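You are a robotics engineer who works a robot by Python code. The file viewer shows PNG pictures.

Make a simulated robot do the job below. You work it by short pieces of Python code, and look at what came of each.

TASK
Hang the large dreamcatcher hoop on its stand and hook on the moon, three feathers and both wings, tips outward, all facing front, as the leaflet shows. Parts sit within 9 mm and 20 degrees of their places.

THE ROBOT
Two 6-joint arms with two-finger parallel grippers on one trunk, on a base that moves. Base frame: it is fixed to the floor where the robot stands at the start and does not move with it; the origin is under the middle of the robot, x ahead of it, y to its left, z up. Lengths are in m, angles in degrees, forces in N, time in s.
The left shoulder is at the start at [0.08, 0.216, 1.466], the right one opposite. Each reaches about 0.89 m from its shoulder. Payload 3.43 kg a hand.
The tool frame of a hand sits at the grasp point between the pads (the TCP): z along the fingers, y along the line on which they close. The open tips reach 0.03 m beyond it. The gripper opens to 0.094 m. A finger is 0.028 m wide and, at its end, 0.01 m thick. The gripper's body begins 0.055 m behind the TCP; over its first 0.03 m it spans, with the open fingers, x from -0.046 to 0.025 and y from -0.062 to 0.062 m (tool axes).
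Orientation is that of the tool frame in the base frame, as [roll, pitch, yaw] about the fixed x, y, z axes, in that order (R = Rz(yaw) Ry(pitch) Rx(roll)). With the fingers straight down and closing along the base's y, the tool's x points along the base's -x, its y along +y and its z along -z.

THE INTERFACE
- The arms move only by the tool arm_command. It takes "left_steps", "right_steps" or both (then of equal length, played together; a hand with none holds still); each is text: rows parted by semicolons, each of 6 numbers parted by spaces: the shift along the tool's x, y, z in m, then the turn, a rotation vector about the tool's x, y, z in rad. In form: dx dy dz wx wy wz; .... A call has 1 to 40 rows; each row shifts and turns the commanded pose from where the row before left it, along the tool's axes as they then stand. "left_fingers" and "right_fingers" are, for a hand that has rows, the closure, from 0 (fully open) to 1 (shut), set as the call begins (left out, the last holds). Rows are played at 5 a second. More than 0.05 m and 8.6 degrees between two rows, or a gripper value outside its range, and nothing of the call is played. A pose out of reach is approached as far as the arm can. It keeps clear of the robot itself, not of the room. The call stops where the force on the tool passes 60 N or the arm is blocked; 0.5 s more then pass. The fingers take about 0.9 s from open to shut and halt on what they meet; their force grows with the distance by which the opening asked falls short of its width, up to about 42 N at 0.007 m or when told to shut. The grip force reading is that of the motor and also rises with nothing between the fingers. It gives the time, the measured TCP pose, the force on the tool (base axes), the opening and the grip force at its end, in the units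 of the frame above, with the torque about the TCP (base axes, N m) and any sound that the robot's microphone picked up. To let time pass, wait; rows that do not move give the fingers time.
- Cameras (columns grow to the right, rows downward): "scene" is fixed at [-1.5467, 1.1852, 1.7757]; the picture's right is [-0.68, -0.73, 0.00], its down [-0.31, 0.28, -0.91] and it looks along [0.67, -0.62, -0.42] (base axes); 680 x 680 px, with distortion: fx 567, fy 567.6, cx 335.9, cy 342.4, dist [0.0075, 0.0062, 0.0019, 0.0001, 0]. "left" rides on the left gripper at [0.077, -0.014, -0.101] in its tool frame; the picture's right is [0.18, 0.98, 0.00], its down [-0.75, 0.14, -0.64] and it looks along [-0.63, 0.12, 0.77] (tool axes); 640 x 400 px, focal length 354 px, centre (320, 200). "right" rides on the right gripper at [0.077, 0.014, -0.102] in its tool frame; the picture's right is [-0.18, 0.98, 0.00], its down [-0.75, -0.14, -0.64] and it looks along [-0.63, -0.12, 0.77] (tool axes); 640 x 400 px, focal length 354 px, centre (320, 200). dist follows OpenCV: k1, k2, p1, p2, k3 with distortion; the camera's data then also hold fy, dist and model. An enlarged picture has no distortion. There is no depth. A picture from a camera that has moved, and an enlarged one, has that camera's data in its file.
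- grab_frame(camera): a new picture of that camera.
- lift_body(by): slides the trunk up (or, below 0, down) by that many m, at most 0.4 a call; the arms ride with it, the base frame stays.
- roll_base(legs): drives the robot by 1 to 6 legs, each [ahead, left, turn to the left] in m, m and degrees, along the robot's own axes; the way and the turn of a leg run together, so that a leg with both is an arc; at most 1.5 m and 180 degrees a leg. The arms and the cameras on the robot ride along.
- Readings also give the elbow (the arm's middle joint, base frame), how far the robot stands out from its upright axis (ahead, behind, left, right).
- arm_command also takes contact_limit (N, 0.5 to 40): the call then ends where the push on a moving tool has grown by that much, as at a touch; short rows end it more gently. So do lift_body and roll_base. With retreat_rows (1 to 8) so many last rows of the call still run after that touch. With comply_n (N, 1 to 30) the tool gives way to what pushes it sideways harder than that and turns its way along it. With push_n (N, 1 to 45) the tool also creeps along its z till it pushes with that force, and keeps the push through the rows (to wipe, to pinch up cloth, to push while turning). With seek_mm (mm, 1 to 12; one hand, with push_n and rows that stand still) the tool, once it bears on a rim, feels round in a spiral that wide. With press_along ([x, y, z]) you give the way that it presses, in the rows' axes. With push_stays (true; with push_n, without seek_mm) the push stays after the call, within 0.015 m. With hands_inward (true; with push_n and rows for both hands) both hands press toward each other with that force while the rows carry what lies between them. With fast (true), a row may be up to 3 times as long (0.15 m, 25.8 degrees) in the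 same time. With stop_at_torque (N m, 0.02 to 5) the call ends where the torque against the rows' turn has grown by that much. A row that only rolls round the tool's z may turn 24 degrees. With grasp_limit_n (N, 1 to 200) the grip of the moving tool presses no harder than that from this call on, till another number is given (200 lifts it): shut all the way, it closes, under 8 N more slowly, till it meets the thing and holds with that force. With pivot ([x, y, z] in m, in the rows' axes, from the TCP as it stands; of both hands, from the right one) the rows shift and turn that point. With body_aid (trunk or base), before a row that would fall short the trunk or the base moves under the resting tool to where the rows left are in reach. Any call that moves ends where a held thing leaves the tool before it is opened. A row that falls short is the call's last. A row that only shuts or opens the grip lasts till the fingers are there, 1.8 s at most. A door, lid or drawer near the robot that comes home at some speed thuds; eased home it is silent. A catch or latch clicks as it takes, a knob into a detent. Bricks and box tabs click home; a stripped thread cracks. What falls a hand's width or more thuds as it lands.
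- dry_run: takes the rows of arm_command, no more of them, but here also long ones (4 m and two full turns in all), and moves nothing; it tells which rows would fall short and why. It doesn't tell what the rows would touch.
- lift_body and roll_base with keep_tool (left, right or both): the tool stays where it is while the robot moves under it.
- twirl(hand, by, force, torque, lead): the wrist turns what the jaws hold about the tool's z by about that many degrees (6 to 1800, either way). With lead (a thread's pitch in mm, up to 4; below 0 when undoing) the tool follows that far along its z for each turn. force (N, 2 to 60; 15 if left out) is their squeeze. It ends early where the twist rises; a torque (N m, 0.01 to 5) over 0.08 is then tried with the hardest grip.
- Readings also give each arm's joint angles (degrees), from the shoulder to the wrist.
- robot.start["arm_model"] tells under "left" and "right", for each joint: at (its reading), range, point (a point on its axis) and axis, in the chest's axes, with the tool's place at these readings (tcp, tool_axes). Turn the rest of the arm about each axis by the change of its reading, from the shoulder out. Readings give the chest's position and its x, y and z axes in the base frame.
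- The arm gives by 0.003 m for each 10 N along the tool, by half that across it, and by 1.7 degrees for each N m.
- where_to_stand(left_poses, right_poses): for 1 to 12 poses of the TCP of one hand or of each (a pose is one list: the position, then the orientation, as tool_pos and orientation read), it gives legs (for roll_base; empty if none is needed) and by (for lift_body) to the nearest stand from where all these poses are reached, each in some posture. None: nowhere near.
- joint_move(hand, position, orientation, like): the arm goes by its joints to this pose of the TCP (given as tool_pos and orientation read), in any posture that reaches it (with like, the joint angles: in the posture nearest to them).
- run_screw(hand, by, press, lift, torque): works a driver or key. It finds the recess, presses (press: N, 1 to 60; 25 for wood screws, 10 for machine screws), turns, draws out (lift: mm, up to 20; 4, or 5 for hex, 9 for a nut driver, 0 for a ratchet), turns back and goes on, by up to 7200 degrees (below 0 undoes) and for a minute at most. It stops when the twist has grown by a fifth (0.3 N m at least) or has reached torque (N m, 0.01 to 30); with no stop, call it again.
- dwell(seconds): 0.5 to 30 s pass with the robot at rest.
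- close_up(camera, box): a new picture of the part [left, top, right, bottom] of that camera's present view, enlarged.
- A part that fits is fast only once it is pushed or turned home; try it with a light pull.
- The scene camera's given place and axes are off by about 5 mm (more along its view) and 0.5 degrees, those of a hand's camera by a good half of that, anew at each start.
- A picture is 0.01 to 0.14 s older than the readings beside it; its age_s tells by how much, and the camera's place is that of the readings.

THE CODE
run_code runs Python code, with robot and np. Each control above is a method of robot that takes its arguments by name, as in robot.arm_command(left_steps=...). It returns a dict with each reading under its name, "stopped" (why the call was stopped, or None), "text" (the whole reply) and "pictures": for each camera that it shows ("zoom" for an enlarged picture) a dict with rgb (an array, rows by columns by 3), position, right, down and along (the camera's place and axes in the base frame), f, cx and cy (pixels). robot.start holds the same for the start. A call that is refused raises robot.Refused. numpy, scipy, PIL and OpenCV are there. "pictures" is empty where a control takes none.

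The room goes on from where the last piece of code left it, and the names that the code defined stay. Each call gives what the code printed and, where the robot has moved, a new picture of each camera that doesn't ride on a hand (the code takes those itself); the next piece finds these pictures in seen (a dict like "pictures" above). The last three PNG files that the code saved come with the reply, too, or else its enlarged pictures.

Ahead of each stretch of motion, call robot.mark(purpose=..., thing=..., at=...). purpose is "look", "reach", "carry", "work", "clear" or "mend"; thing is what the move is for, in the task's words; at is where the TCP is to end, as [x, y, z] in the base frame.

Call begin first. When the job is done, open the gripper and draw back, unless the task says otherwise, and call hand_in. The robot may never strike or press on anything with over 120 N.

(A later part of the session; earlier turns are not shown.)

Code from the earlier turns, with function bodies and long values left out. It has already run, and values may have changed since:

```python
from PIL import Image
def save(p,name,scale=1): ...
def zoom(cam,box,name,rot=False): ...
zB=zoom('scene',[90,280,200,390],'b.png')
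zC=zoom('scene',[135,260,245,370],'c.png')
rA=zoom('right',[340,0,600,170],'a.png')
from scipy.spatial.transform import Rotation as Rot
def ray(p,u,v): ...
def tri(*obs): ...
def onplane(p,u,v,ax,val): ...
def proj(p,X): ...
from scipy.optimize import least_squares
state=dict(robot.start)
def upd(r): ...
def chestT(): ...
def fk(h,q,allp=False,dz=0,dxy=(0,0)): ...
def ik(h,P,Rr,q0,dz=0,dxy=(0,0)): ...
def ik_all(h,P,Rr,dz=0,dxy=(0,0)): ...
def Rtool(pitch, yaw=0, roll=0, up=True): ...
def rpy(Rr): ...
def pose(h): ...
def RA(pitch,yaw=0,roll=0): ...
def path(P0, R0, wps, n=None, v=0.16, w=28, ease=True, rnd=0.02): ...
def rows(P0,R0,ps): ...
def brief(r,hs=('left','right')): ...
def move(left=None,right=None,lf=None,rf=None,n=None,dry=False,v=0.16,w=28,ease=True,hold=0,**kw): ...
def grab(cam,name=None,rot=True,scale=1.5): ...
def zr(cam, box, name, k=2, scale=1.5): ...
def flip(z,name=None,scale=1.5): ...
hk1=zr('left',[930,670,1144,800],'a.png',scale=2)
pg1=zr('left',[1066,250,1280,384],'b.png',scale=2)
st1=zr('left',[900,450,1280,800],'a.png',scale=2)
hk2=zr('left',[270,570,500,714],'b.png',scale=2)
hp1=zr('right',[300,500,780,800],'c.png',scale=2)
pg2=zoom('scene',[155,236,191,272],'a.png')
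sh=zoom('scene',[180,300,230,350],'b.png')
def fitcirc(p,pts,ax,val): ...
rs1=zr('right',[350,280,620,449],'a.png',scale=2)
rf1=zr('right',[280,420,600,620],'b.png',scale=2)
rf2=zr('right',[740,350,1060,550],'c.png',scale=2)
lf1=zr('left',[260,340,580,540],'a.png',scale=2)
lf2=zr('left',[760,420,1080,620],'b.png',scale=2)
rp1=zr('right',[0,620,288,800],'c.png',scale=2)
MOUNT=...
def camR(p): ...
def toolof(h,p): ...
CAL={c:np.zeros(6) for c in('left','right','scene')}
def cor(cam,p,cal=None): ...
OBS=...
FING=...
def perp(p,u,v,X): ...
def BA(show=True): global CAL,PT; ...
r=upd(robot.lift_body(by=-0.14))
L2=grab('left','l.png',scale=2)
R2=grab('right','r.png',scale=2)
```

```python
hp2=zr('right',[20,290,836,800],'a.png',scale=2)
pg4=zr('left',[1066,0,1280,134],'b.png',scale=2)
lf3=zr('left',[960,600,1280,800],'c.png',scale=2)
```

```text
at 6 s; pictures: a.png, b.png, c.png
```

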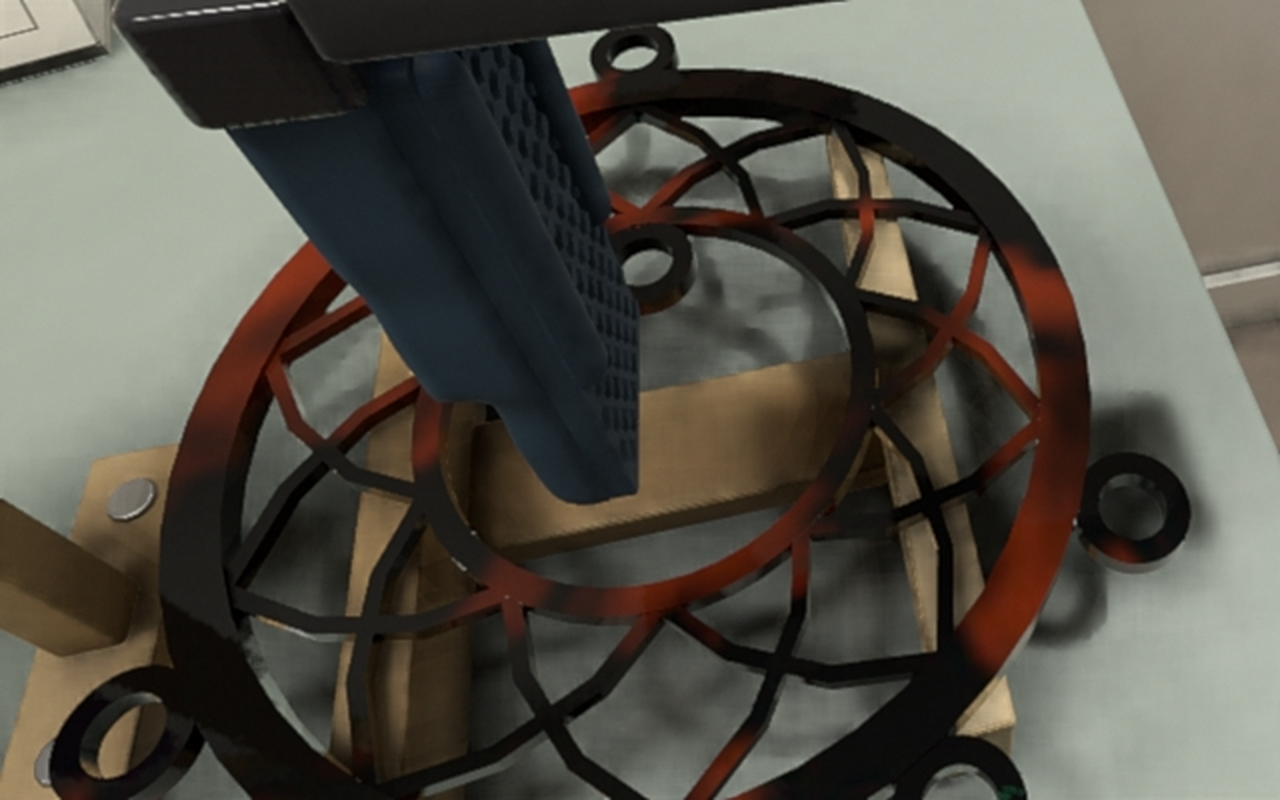

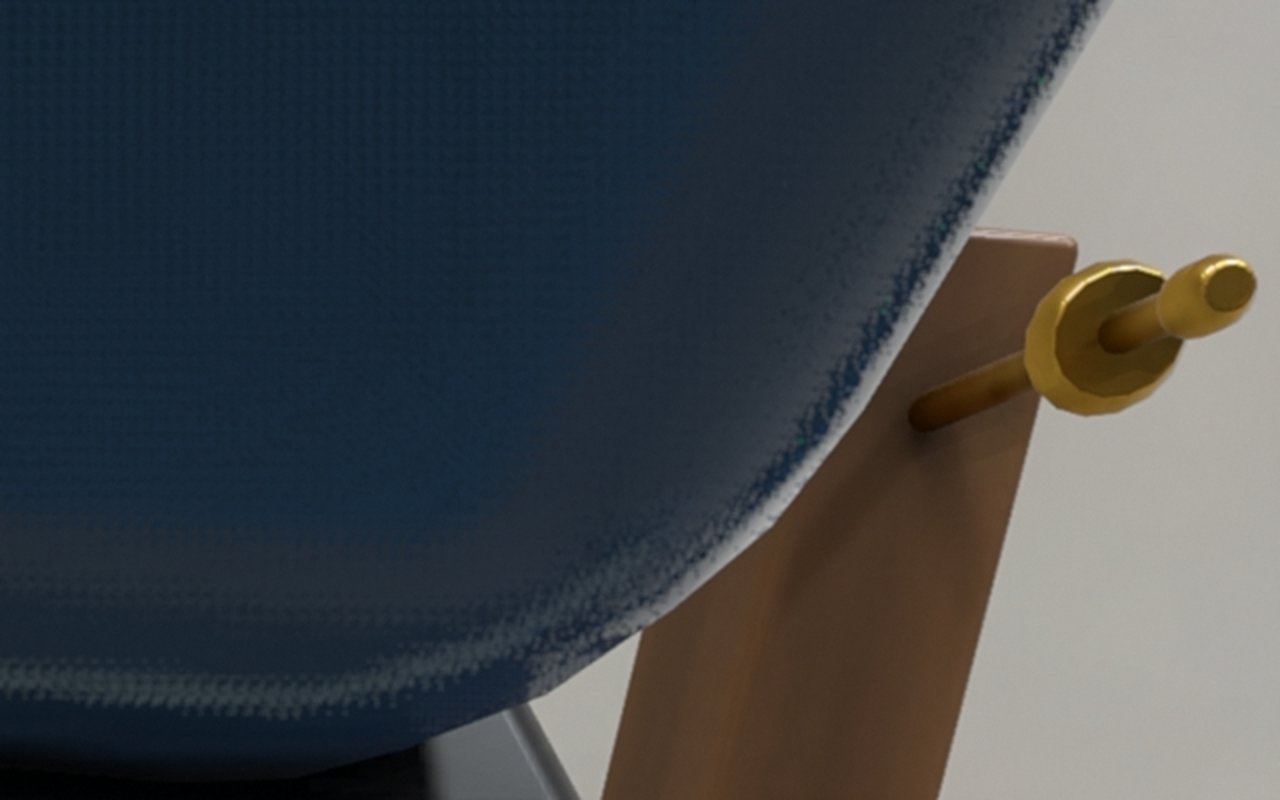

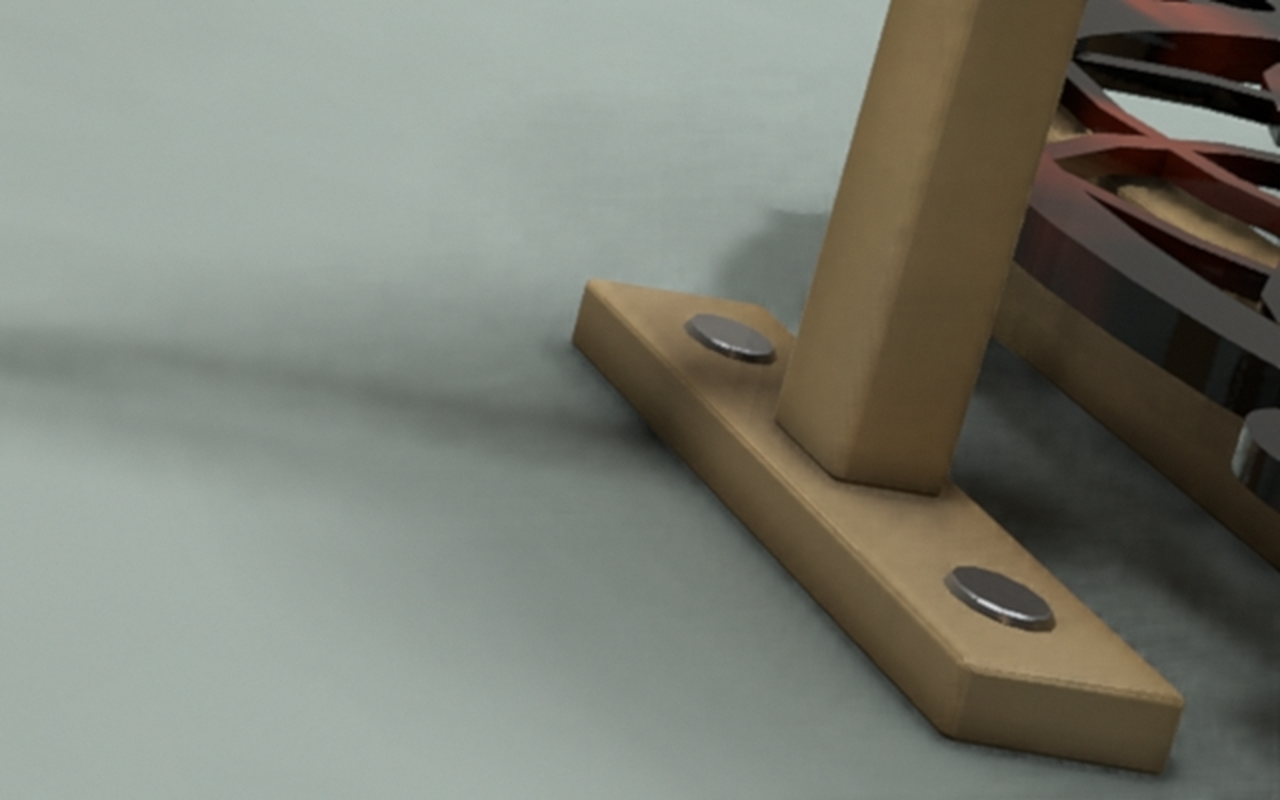

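```python
m2=zr('left',[680,300,920,450],'a.png',scale=2)
p2=zr('left',[1066,340,1280,474],'b.png',scale=2)
w2=zr('left',[420,270,860,545],'c.png',scale=2)
```

```text
at 6 s; pictures: a.png, b.png, c.png
```

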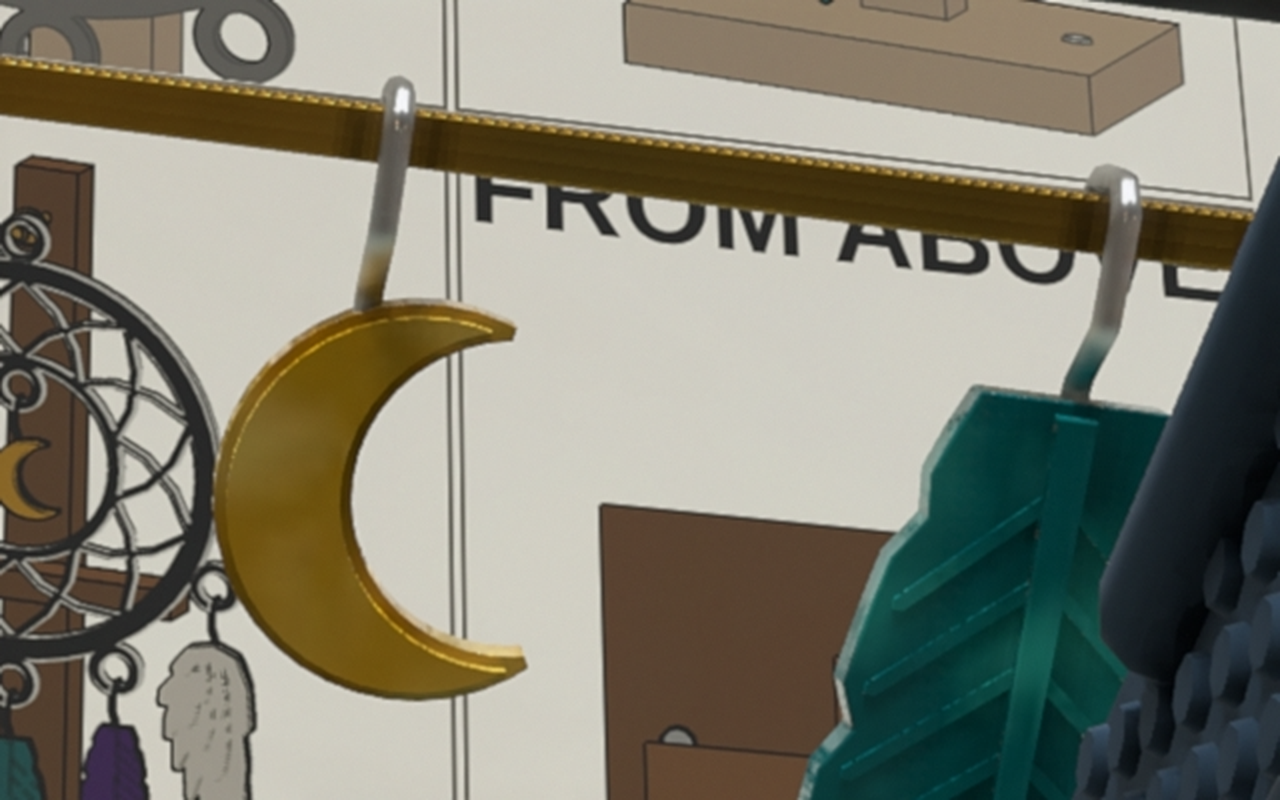

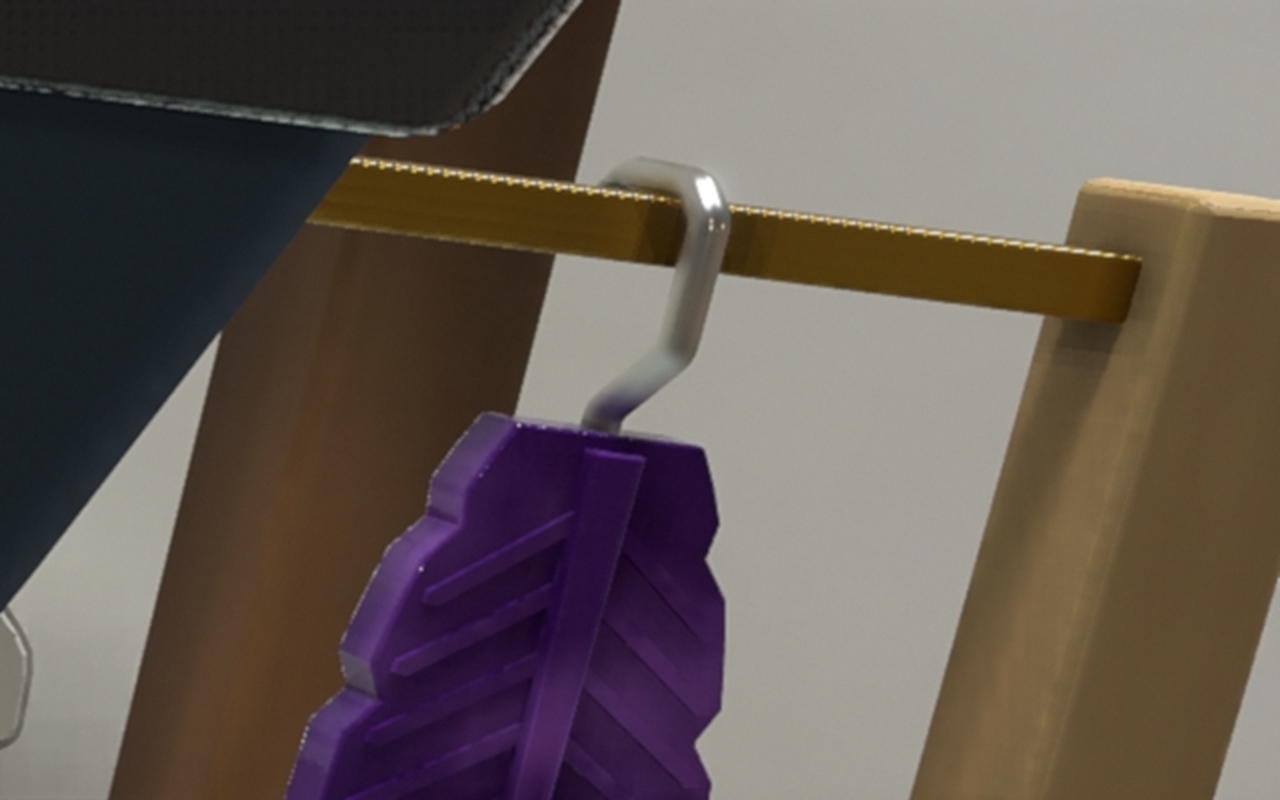

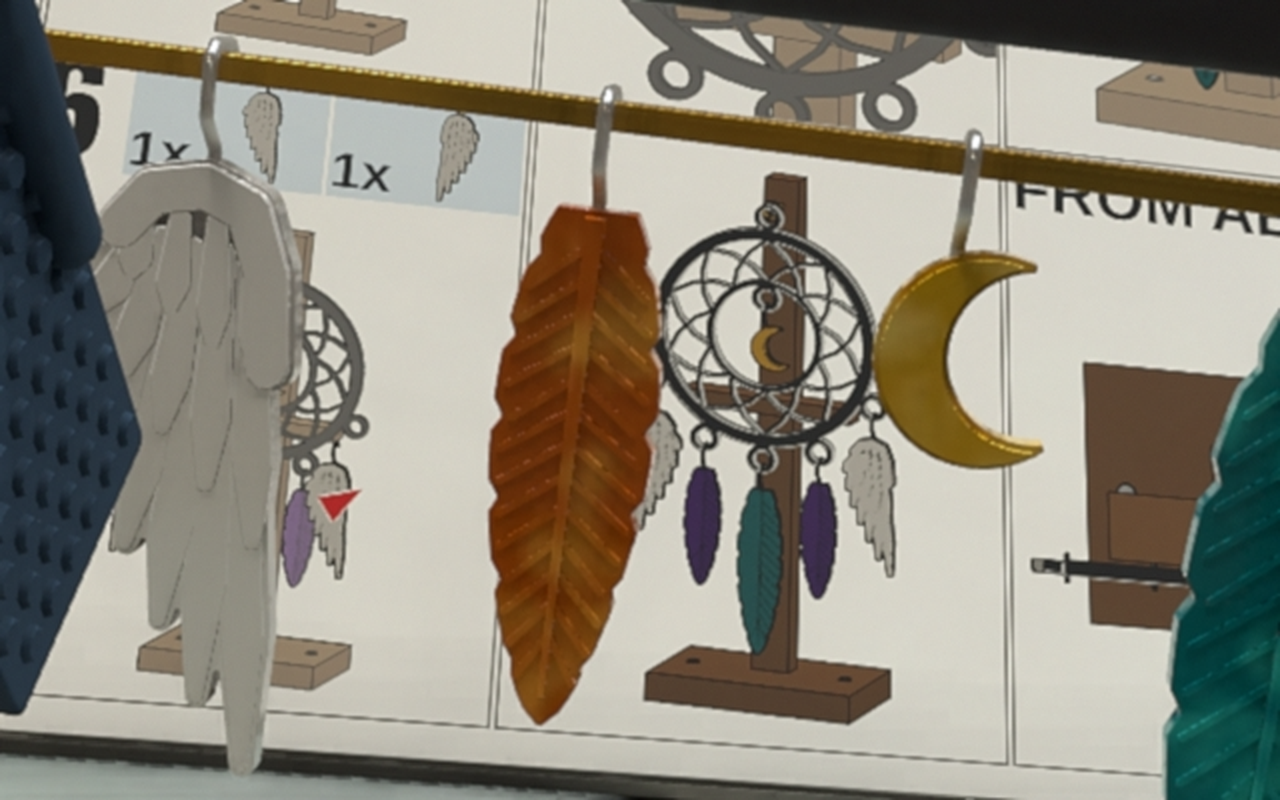

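```python
OBS+=[('left',pg4,1227,286,'peg'),('left',lf3,731,335,'fF'),('left',lf3,1001,594,'fN'),('right',hp2,131,499,'fF'),
('right',hp2,633,52,'eT'),('right',hp2,1135,508,'eR'),('right',hp2,124,736,'eL'),
('left',pg4,1114,334,'collar'),('scene',pg2,342,317,'collar'),('left',pg4,924,413,'pegroot'),('scene',pg2,293,301,'pegroot')]
BA()
c1=cor('right',hp2);zt=PT['eT'][2]
print('outer',fitcirc(c1,[(730,69),(900,115),(1020,215),(1089,400),(1060,560),(980,690),(160,570),(200,390),(290,265)],2,0.809))
print('inner',fitcirc(c1,[(750,232),(820,285),(851,370),(830,460),(750,547),(640,585),(530,575),(460,520),(440,450)],2,0.809))
print('crossbar',tri((cor('right',hp1),404,712),(c1,497,551)))
cp=cor('left',pg4)
d=np.linalg.norm(PT['peg']-cp['position']);print('knob dia', np.linalg.norm(ray(cp,1200,258)[1]-ray(cp,1210,336)[1])*d,'shaft',np.linalg.norm(ray(cp,1135,306)[1]-ray(cp,1140,346)[1])*d)
for nm,(u,v) in dict(knobback=(1180,304),knobmid=(1200,296)).items(): print(nm,onplane(cp,u,v,1,PT['peg'][1]))
```

```text
res scene sR [-0.1093 -0.6508]
{'left': array([ 0.0017, -0.0022, -0.005 ,  0.0017,  0.0026,  0.0012]), 'right': array([ 0.0028, -0.0016,  0.0001, -0.0006, -0.0016,  0.0063]), 'scene': array([ 0.0006,  0.0018, -0.0051, -0.0013,  0.0002,  0.005 ])} [0.0135 0.0471 0.0299] cost 15.32132658194335
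cbR [ 0.7645 -0.008   0.9613]
collar [0.7625 0.043  1.0838]
eL [0.5334 0.1031 0.8076]
eM [0.5971 0.0372 0.8072]
eR [ 0.5381 -0.0329  0.808 ]
eR2 [ 0.5036 -0.0008  0.8084]
eT [0.6497 0.0391 0.8077]
fF [0.5797 0.1257 0.787 ]
fN [0.5389 0.1246 0.7874]
pbL [0.7868 0.0542 0.796 ]
pbR [0.7876 0.0341 0.7959]
peg [0.7494 0.042  1.0844]
pegroot [0.7879 0.0444 1.0836]
postL [0.5467 0.4796 0.9173]
postR [0.5585 0.1241 0.9174]
sL [0.7851 0.0888 0.7959]
sR [ 0.7882 -0.0006  0.7958]
outer (array([0.5719, 0.0368]), np.float64(0.069), 0.00049)
inner (array([0.5716, 0.0361]), np.float64(0.0316), 0.0003)
crossbar (array([0.5588, 0.0644, 0.7884]), [0.0005, 0.0005])
knob dia 0.006958160115136625 shaft 0.003596889258992032
knobback [0.756  0.042  1.0846]
knobmid [0.7534 0.042  1.0845]
at 6 s; pictures: none, as the robot has not moved
```

```python
for h,p in(('left',L2),('right',R2)):
    P,Rr=toolof(h,p);print(h,P,rpy(Rr),pose(h)[0])
def clo(wd): return float(1-wd/0.094)
G=np.array([0.5744,-0.0129,0.8275])
robot.mark(purpose="reach",thing="large dreamcatcher hoop",at=G.tolist())
r=move(right=[(G+[0,0,0.024],RA(90,2))],rf=clo(0.053),n=6)
print(toolof('right',grab('right'))[0])
if abs(r['right_gripper_width']-0.053)<0.003:
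    r=move(right=[(G,RA(90,2))],n=6,contact_limit=6)
R3=grab('right','r.png',scale=2);print(toolof('right',R3)[0])
```

```text
left [0.4203 0.3195 0.9006] [-179.9959   39.9661 -179.7672] [0.4198 0.3202 0.9011]
right [ 0.5553 -0.0147  0.8622] [ 179.9516    0.0786 -179.9695] [ 0.5548 -0.0151  0.8618]
t 7.1 stopped None
right [0.5731, -0.0121, 0.8524] [179.7, 0.0, -178.0] F [-0.6, -0.3, 0.1] w 0.0524 g 0.0 q [-22.3, 30.4, 0.0, 70.7, 0.2, -101.0, 20.4]
[ 0.5749 -0.0113  0.8513]
t 8.7 stopped None
right [0.5748, -0.012, 0.8257] [179.7, 0.0, -178.0] F [0.0, 0.2, -0.2] w 0.0524 g 0.0 q [-22.2, 30.3, 0.0, 66.2, 0.1, -96.4, 20.3]
[ 0.5757 -0.0111  0.8265]
at 9 s; pictures: scene, r.png
```

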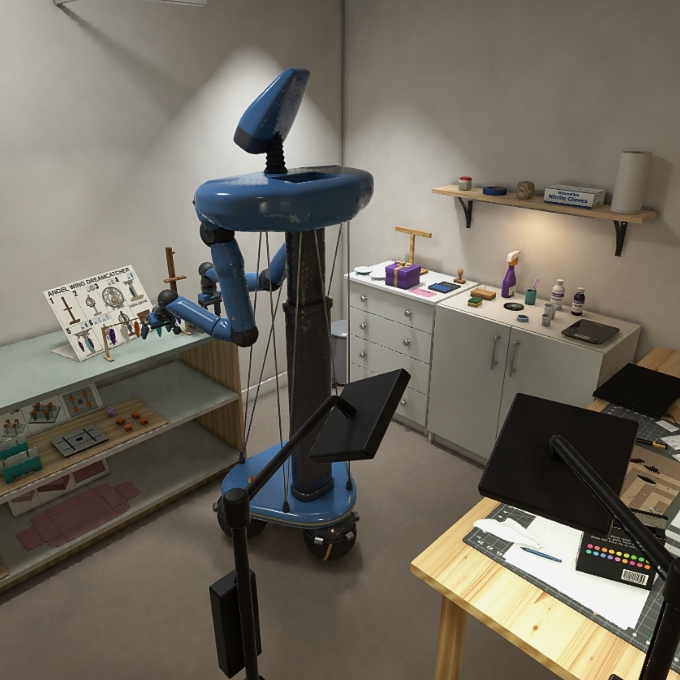

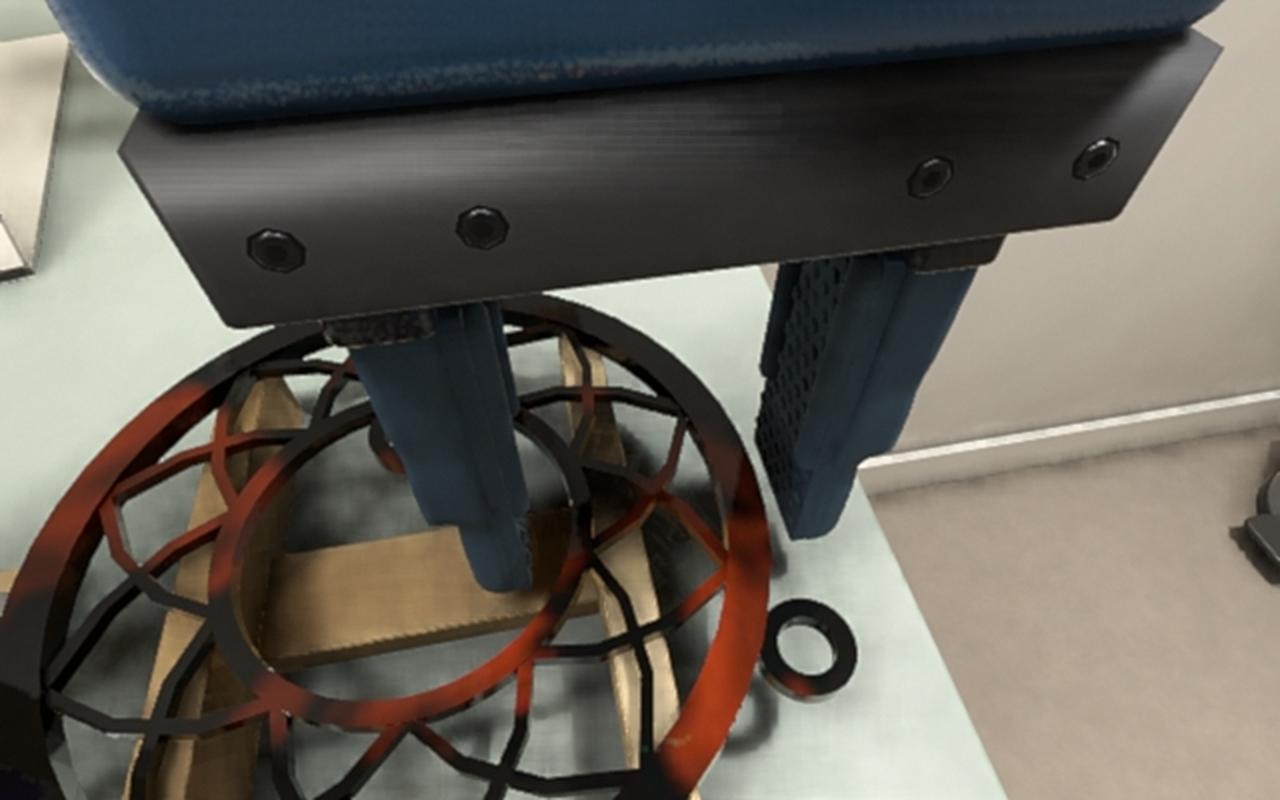

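```python
def pose(h):
    return toolof(h,robot.grab_frame(camera=h)['pictures'][h])
robot.mark(purpose="reach",thing="large dreamcatcher hoop",at=G.tolist())
r=move(right=[(G+[0,0,-0.0005],RA(90,2))],n=2,hold=5,rf=1.0,grasp_limit_n=20)
R4=grab('right','r.png',scale=2);print(toolof('right',R4)[0])
hp4=zr('right',[0,280,880,800],'a.png',scale=2)
```

```text
t 10.5 stopped None
right [0.5733, -0.0153, 0.8258] [-179.6, -0.2, -178.0] F [1.3, -0.7, -0.1] w 0.0401 g 19.7 q [-22.2, 30.1, 0.0, 66.6, -0.3, -96.8, 20.1]
[ 0.5743 -0.0155  0.8254]
at 11 s; pictures: scene, r.png, a.png
```

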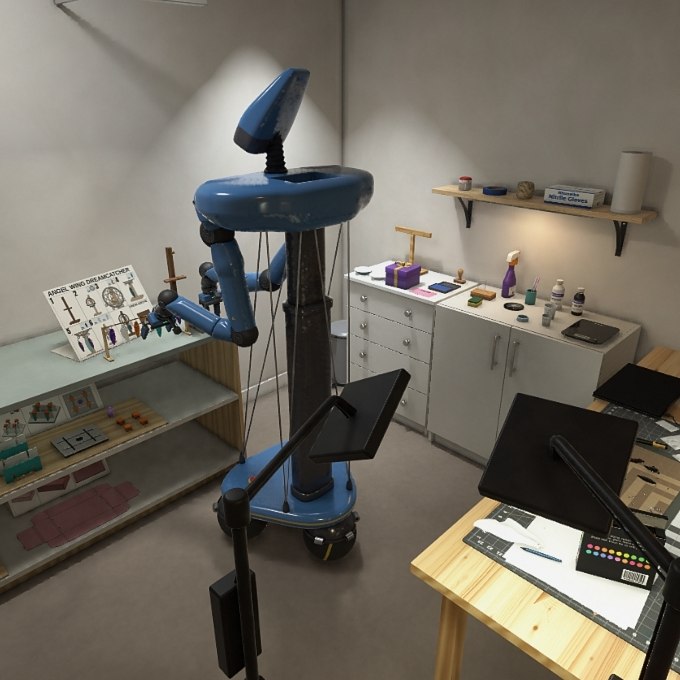

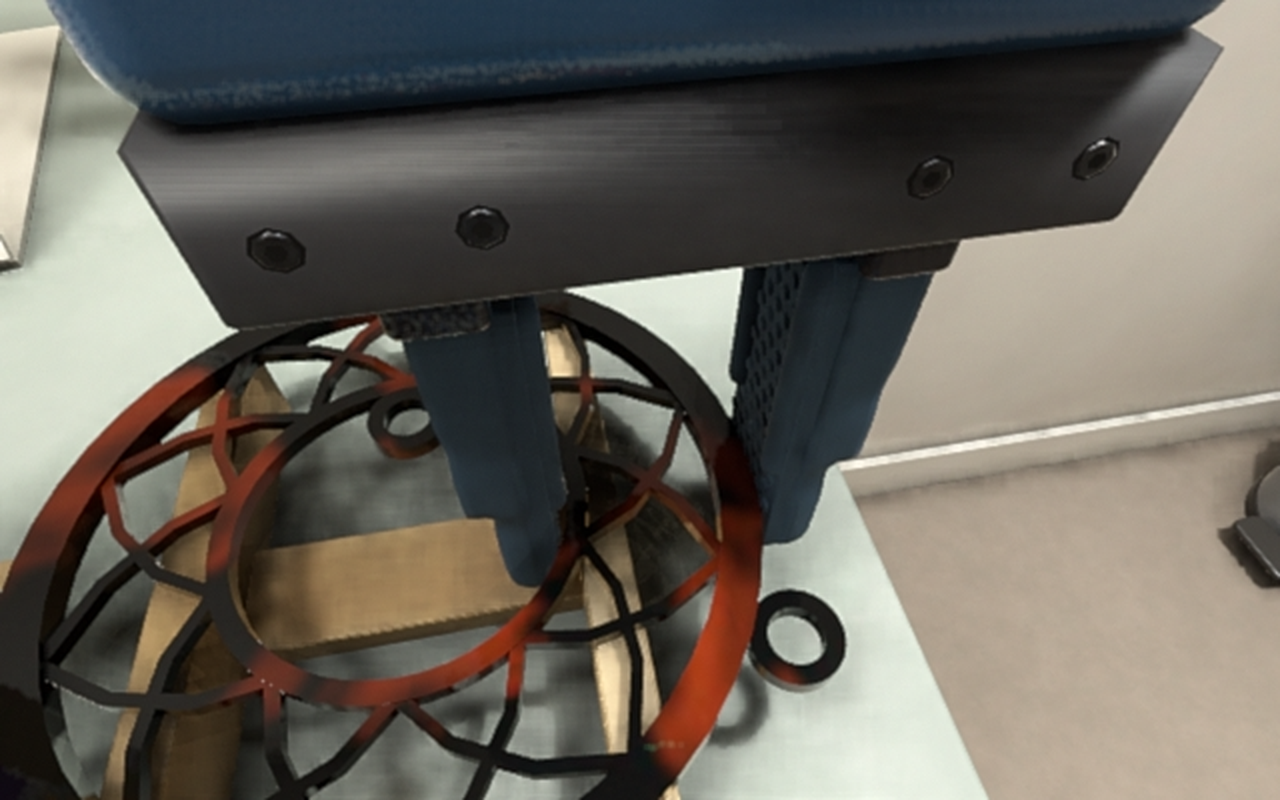

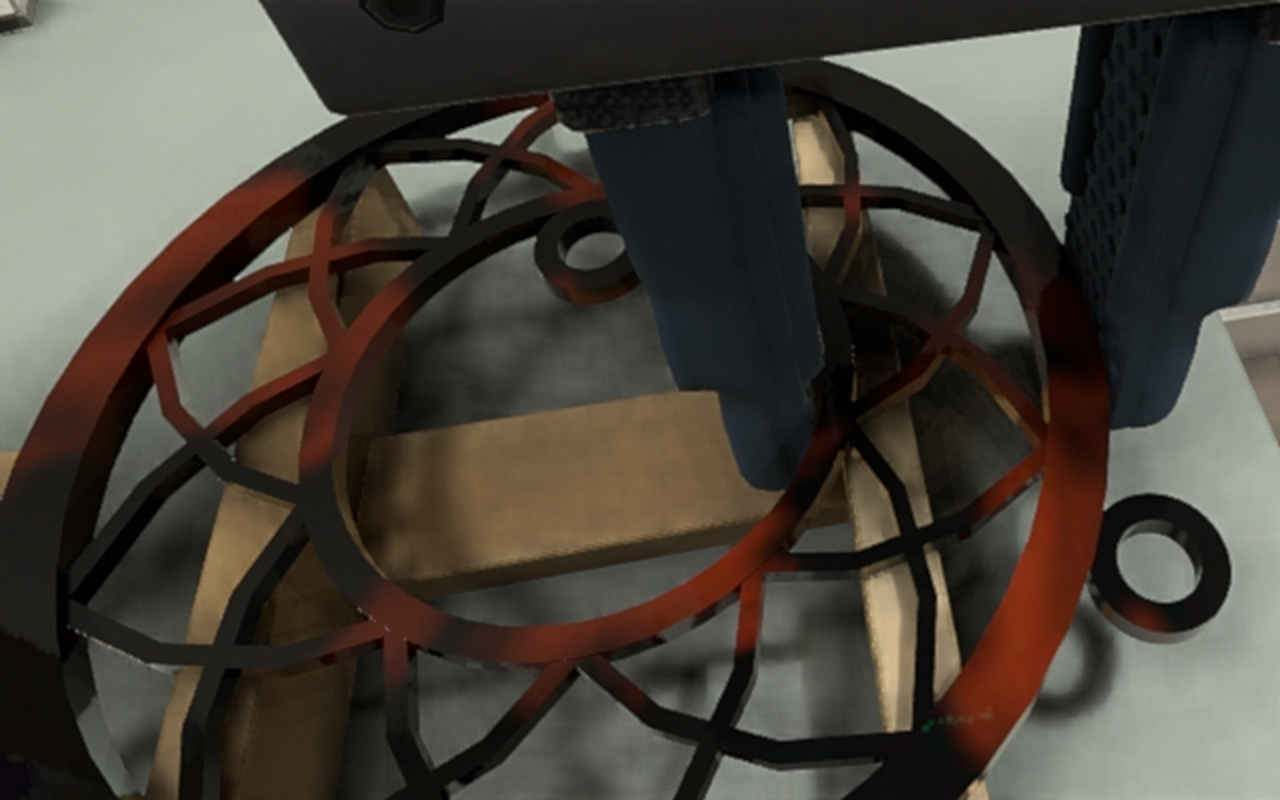

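```python
wp=[([0.575,-0.022,0.88],RA(87,2)),([0.598,-0.035,0.965],RA(45,2)),([0.635,-0.035,1.007],RA(0,2))]
P0,R0=pose('right');q=np.array(state['right_joint angles'])
for P,Rr in path(P0,R0,wp)[::3]:
    q,e=ik('right',P,Rr,q);print(P,np.round(q),round(e,4))
a=robot.dry_run(right_steps=rows(P0,R0,path(P0,R0,wp)))['text'];print(a)
if 'every row' in a:
    robot.mark(purpose="carry",thing="large dreamcatcher hoop",at=[0.635,-0.035,1.007])
    r=move(right=wp)
    R5=grab('right','r.png',scale=2);print(toolof('right',R5)[0])
    hp5=zr('right',[0,280,880,800],'a.png',scale=2)
    s5=zoom('scene',[150,235,230,315],'b.png')
```

```text
[ 0.5743 -0.0159  0.829 ] [-22.  30.   0.  67.  -0. -97.  20.] 0.0
[ 0.5749 -0.0218  0.8783] [ -22.   29.    0.   78.   -1. -104.   20.] 0.0
[ 0.5802 -0.0287  0.921 ] [ -23.   23.    0.   94.   -6. -100.   19.] 0.0
[ 0.5903 -0.0337  0.9496] [-24.  17.   0. 103. -12. -89.  19.] 0.0
[ 0.6011 -0.035   0.9708] [-26.  12.   0. 108. -19. -73.  21.] 0.0
[ 0.613  -0.035   0.9889] [-27.   8.   0. 108. -27. -55.  27.] 0.0
[ 0.6264 -0.035   1.0023] [-27.   6.   0. 103. -44. -37.  42.] 0.0
[ 0.6345 -0.035   1.0068] [-26.   6.   0.  98. -61. -28.  59.] 0.0
every row is in reach
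t 15.7 stopped None
right [0.6346, -0.0346, 1.0086] [35.3, 89.7, 37.8] F [0.0, 0.3, 0.5] w 0.0401 g 19.7 q [-26.3, 5.6, 0.0, 97.9, -62.6, -27.2, 59.9]
[ 0.635  -0.0334  1.0081]
at 16 s; pictures: scene, r.png, a.png, b.png
```

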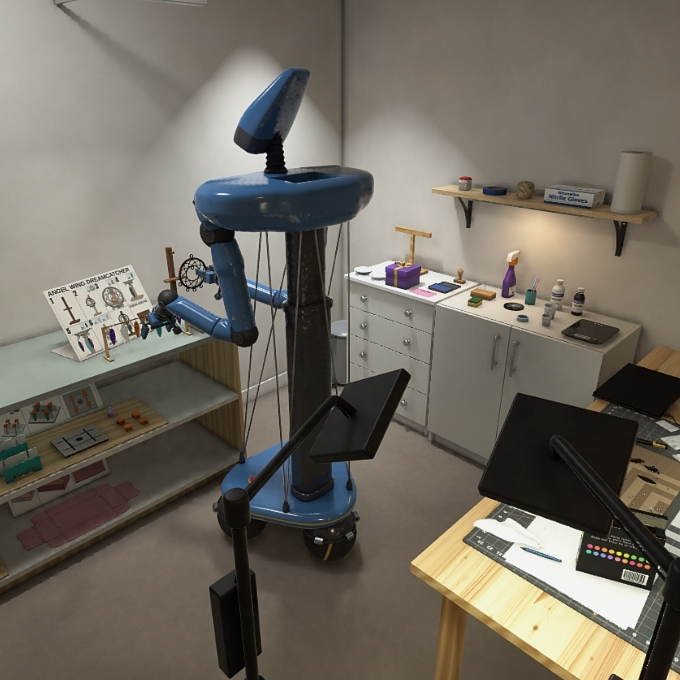

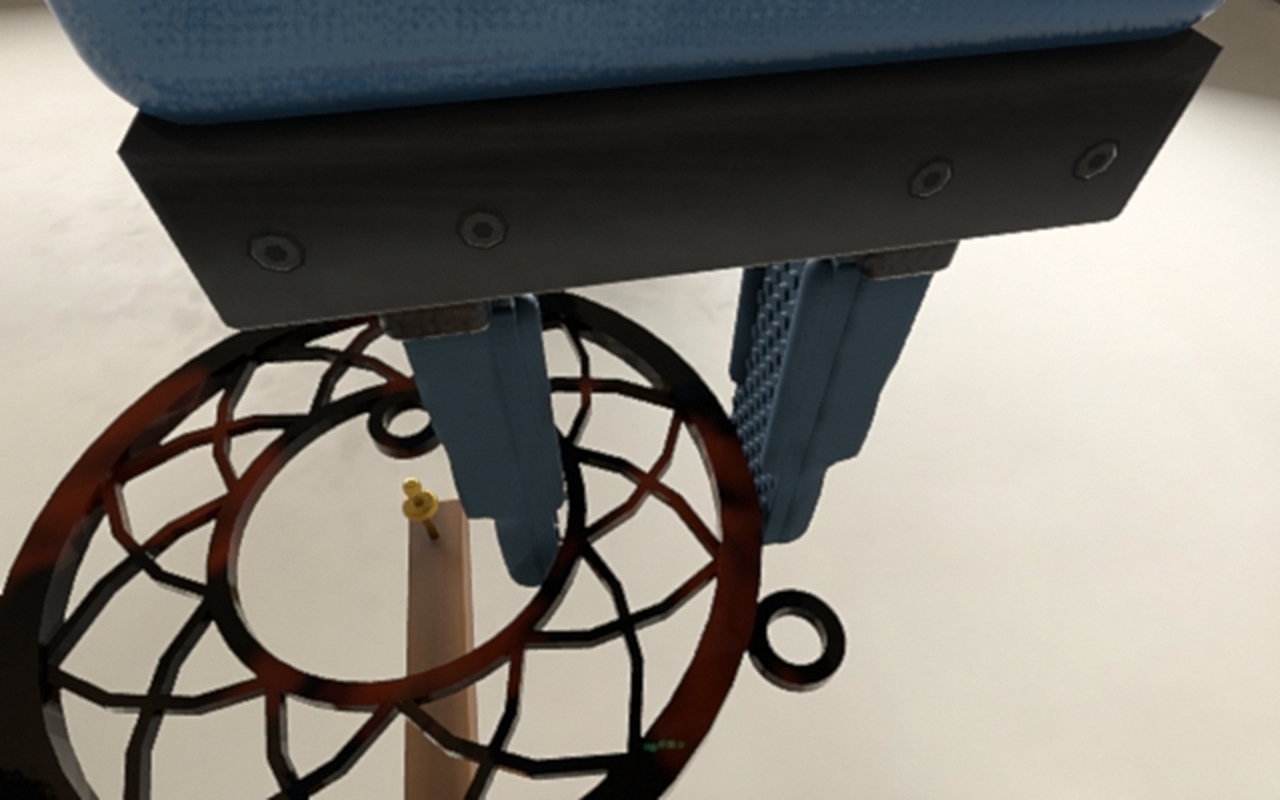

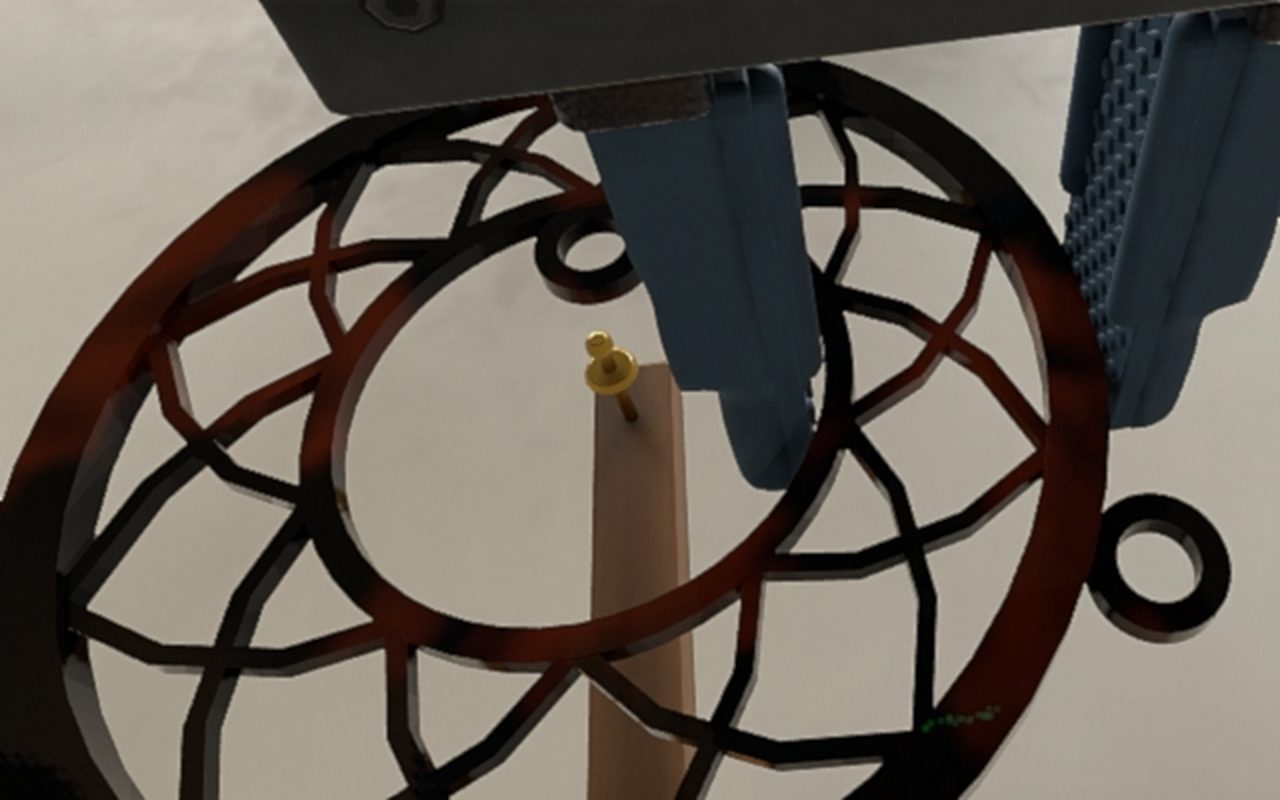

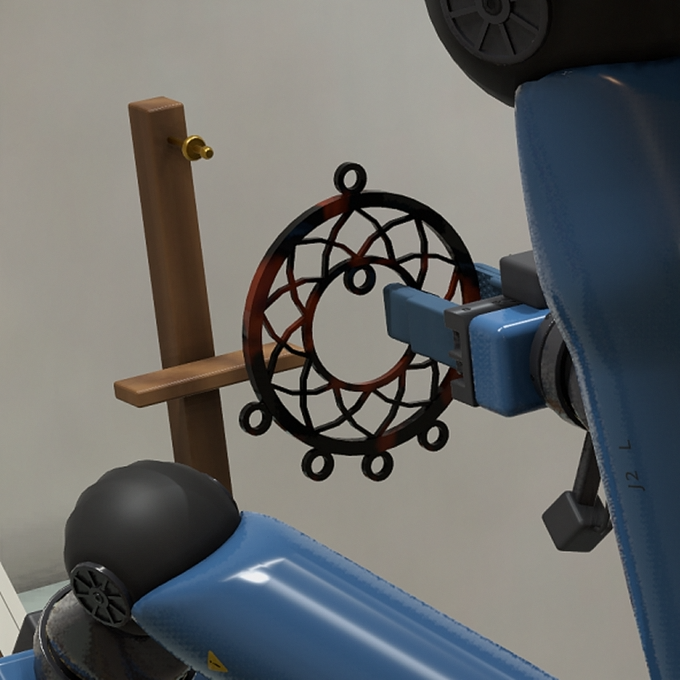

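```python
import cv2
from scipy.ndimage import map_coordinates, gaussian_filter
from PIL import ImageDraw
pg5=zr('right',[320,450,533,583],'a.png',scale=2)
s5b=zoom('scene',[165,242,205,282],'b.png')
def projs(p,X):
    d=np.atleast_2d(X)-p['position'];z=d@p['along']
    return np.c_[p['cx']+p['f']*(d@p['right'])/z,p['cy']+p['f']*(d@p['down'])/z]
EY={'T':(0.0772,0),'M':(0.0245,0),'R':(-0.037,-0.068),'L':(-0.037,0.068),'R2':(-0.069,-0.0347),'L2':(-0.069,0.0347),'C':(-0.0772,0)}
# hoop frame: columns = back, left, up; origin = centre of the front face
def hpts(Hp,HR,cu,cl,rad,ang,back=0):
    return Hp+np.outer(np.full(len(ang),back),HR[:,0])+np.outer(cl+rad*np.sin(ang),HR[:,1])+np.outer(cu+rad*np.cos(ang),HR[:,2])
def overlay(p,curves,name,col=(0,255,0)):
    im=Image.fromarray(np.asarray(p['rgb']).astype(np.uint8)).copy();d=ImageDraw.Draw(im)
    for X in curves:
        uv=projs(p,X)
        if len(uv)==1: d.ellipse([uv[0,0]-3,uv[0,1]-3,uv[0,0]+3,uv[0,1]+3],outline=(255,0,0))
        else: d.line([tuple(x) for x in uv],fill=col,width=1)
    im.save(name)
def hoopcurves(Hp,HR,Ro=0.0696,Ri=0.032):
    a=np.linspace(0,2*np.pi,100)
    return [hpts(Hp,HR,0,0,Ro,a),hpts(Hp,HR,0,0,Ri,a)]+[hpts(Hp,HR,*e,rr,a) for e in EY.values() for rr in(0.005,0.0083)]
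c5=cor('right',hp5);P5,Rr5=toolof('right',hp5)
Hp=P5+Rr5@np.array([0.0005,0.0495,0.0178]);HR=np.c_[Rr5[:,2],Rr5[:,1],-Rr5[:,0]]
g=gaussian_filter(np.asarray(hp5['rgb']).astype(float).mean(2),1.0)
def edges(p,g,Hp,HR,specs,rng=25):
    out=[]
    for k,(cu,cl,rad,a0,a1,n,sg) in enumerate(specs):
        a=np.radians(np.linspace(a0,a1,n));A=projs(p,hpts(Hp,HR,cu,cl,rad,a));B=projs(p,hpts(Hp,HR,cu,cl,rad+sg*0.001,a))
        for x,y in zip(A,B):
            nn=(y-x)/np.linalg.norm(y-x);t=np.arange(-rng,rng,0.25);uv=x+np.outer(t,nn)
            if uv.min()<1 or uv[:,0].max()>g.shape[1]-2 or uv[:,1].max()>g.shape[0]-2: continue
            v=np.gradient(map_coordinates(g,[uv[:,1]-.5,uv[:,0]-.5],order=1));i=v.argmax()
            if v[i]>1.5: out.append((k,uv[i]))
    return out
specs=[(0,0,0.0696,25,85,25,1),(0,0,0.0696,-25,-65,16,1),(0,0,0.0696,-98,-106,4,1),(0,0,0.0696,-128,-140,5,1),(0,0,0.032,140,230,20,-1),(*EY['R'],0.0083,0,-120,10,1),(*EY['R'],0.005,130,230,6,-1),(*EY['M'],0.005,120,220,6,-1)]
def hres(x,E,p):
    Hq=Hp+x[:3];Rq=Rot.from_rotvec(x[3:6]).as_matrix()@HR;r=[]
    for k,uv in E:
        o,d=ray(p,*uv);X=o+d*((Hq-o)@Rq[:,0])/(d@Rq[:,0]);l=Rq.T@(X-Hq);cu,cl,rad=specs[k][:3]
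        r.append((np.hypot(l[2]-cu,l[1]-cl)-rad)/0.0002)
    return np.r_[r,x[3:6]/0.02]
for it,rg in enumerate((25,12)):
    E=edges(c5,g,Hp,HR,specs,rg);s=least_squares(hres,np.zeros(6),args=(E,c5),loss='soft_l1',x_scale=0.001)
    Hp=Hp+s.x[:3];HR=Rot.from_rotvec(s.x[3:6]).as_matrix()@HR;print(len(E),np.std(s.fun[:-3])*0.2,'mm',Hp,rpy(HR))
print('centre in tool',Rr5.T@(Hp-P5),'top eye',Hp+HR[:,2]*0.0772)
overlay(c5,hoopcurves(Hp,HR)+[PT['peg']],'c.png')
```

```text
89 1.1477288835552633 mm [0.6513 0.0165 1.0095] [ 0.52   -0.8736  3.0524]
86 0.5139135578141539 mm [0.6513 0.0165 1.0095] [ 0.5236 -1.0108  2.9918]
centre in tool [-0.0012  0.0492  0.0184] top eye [0.65   0.0157 1.0867]
at 16 s; pictures: a.png, b.png, c.png
```

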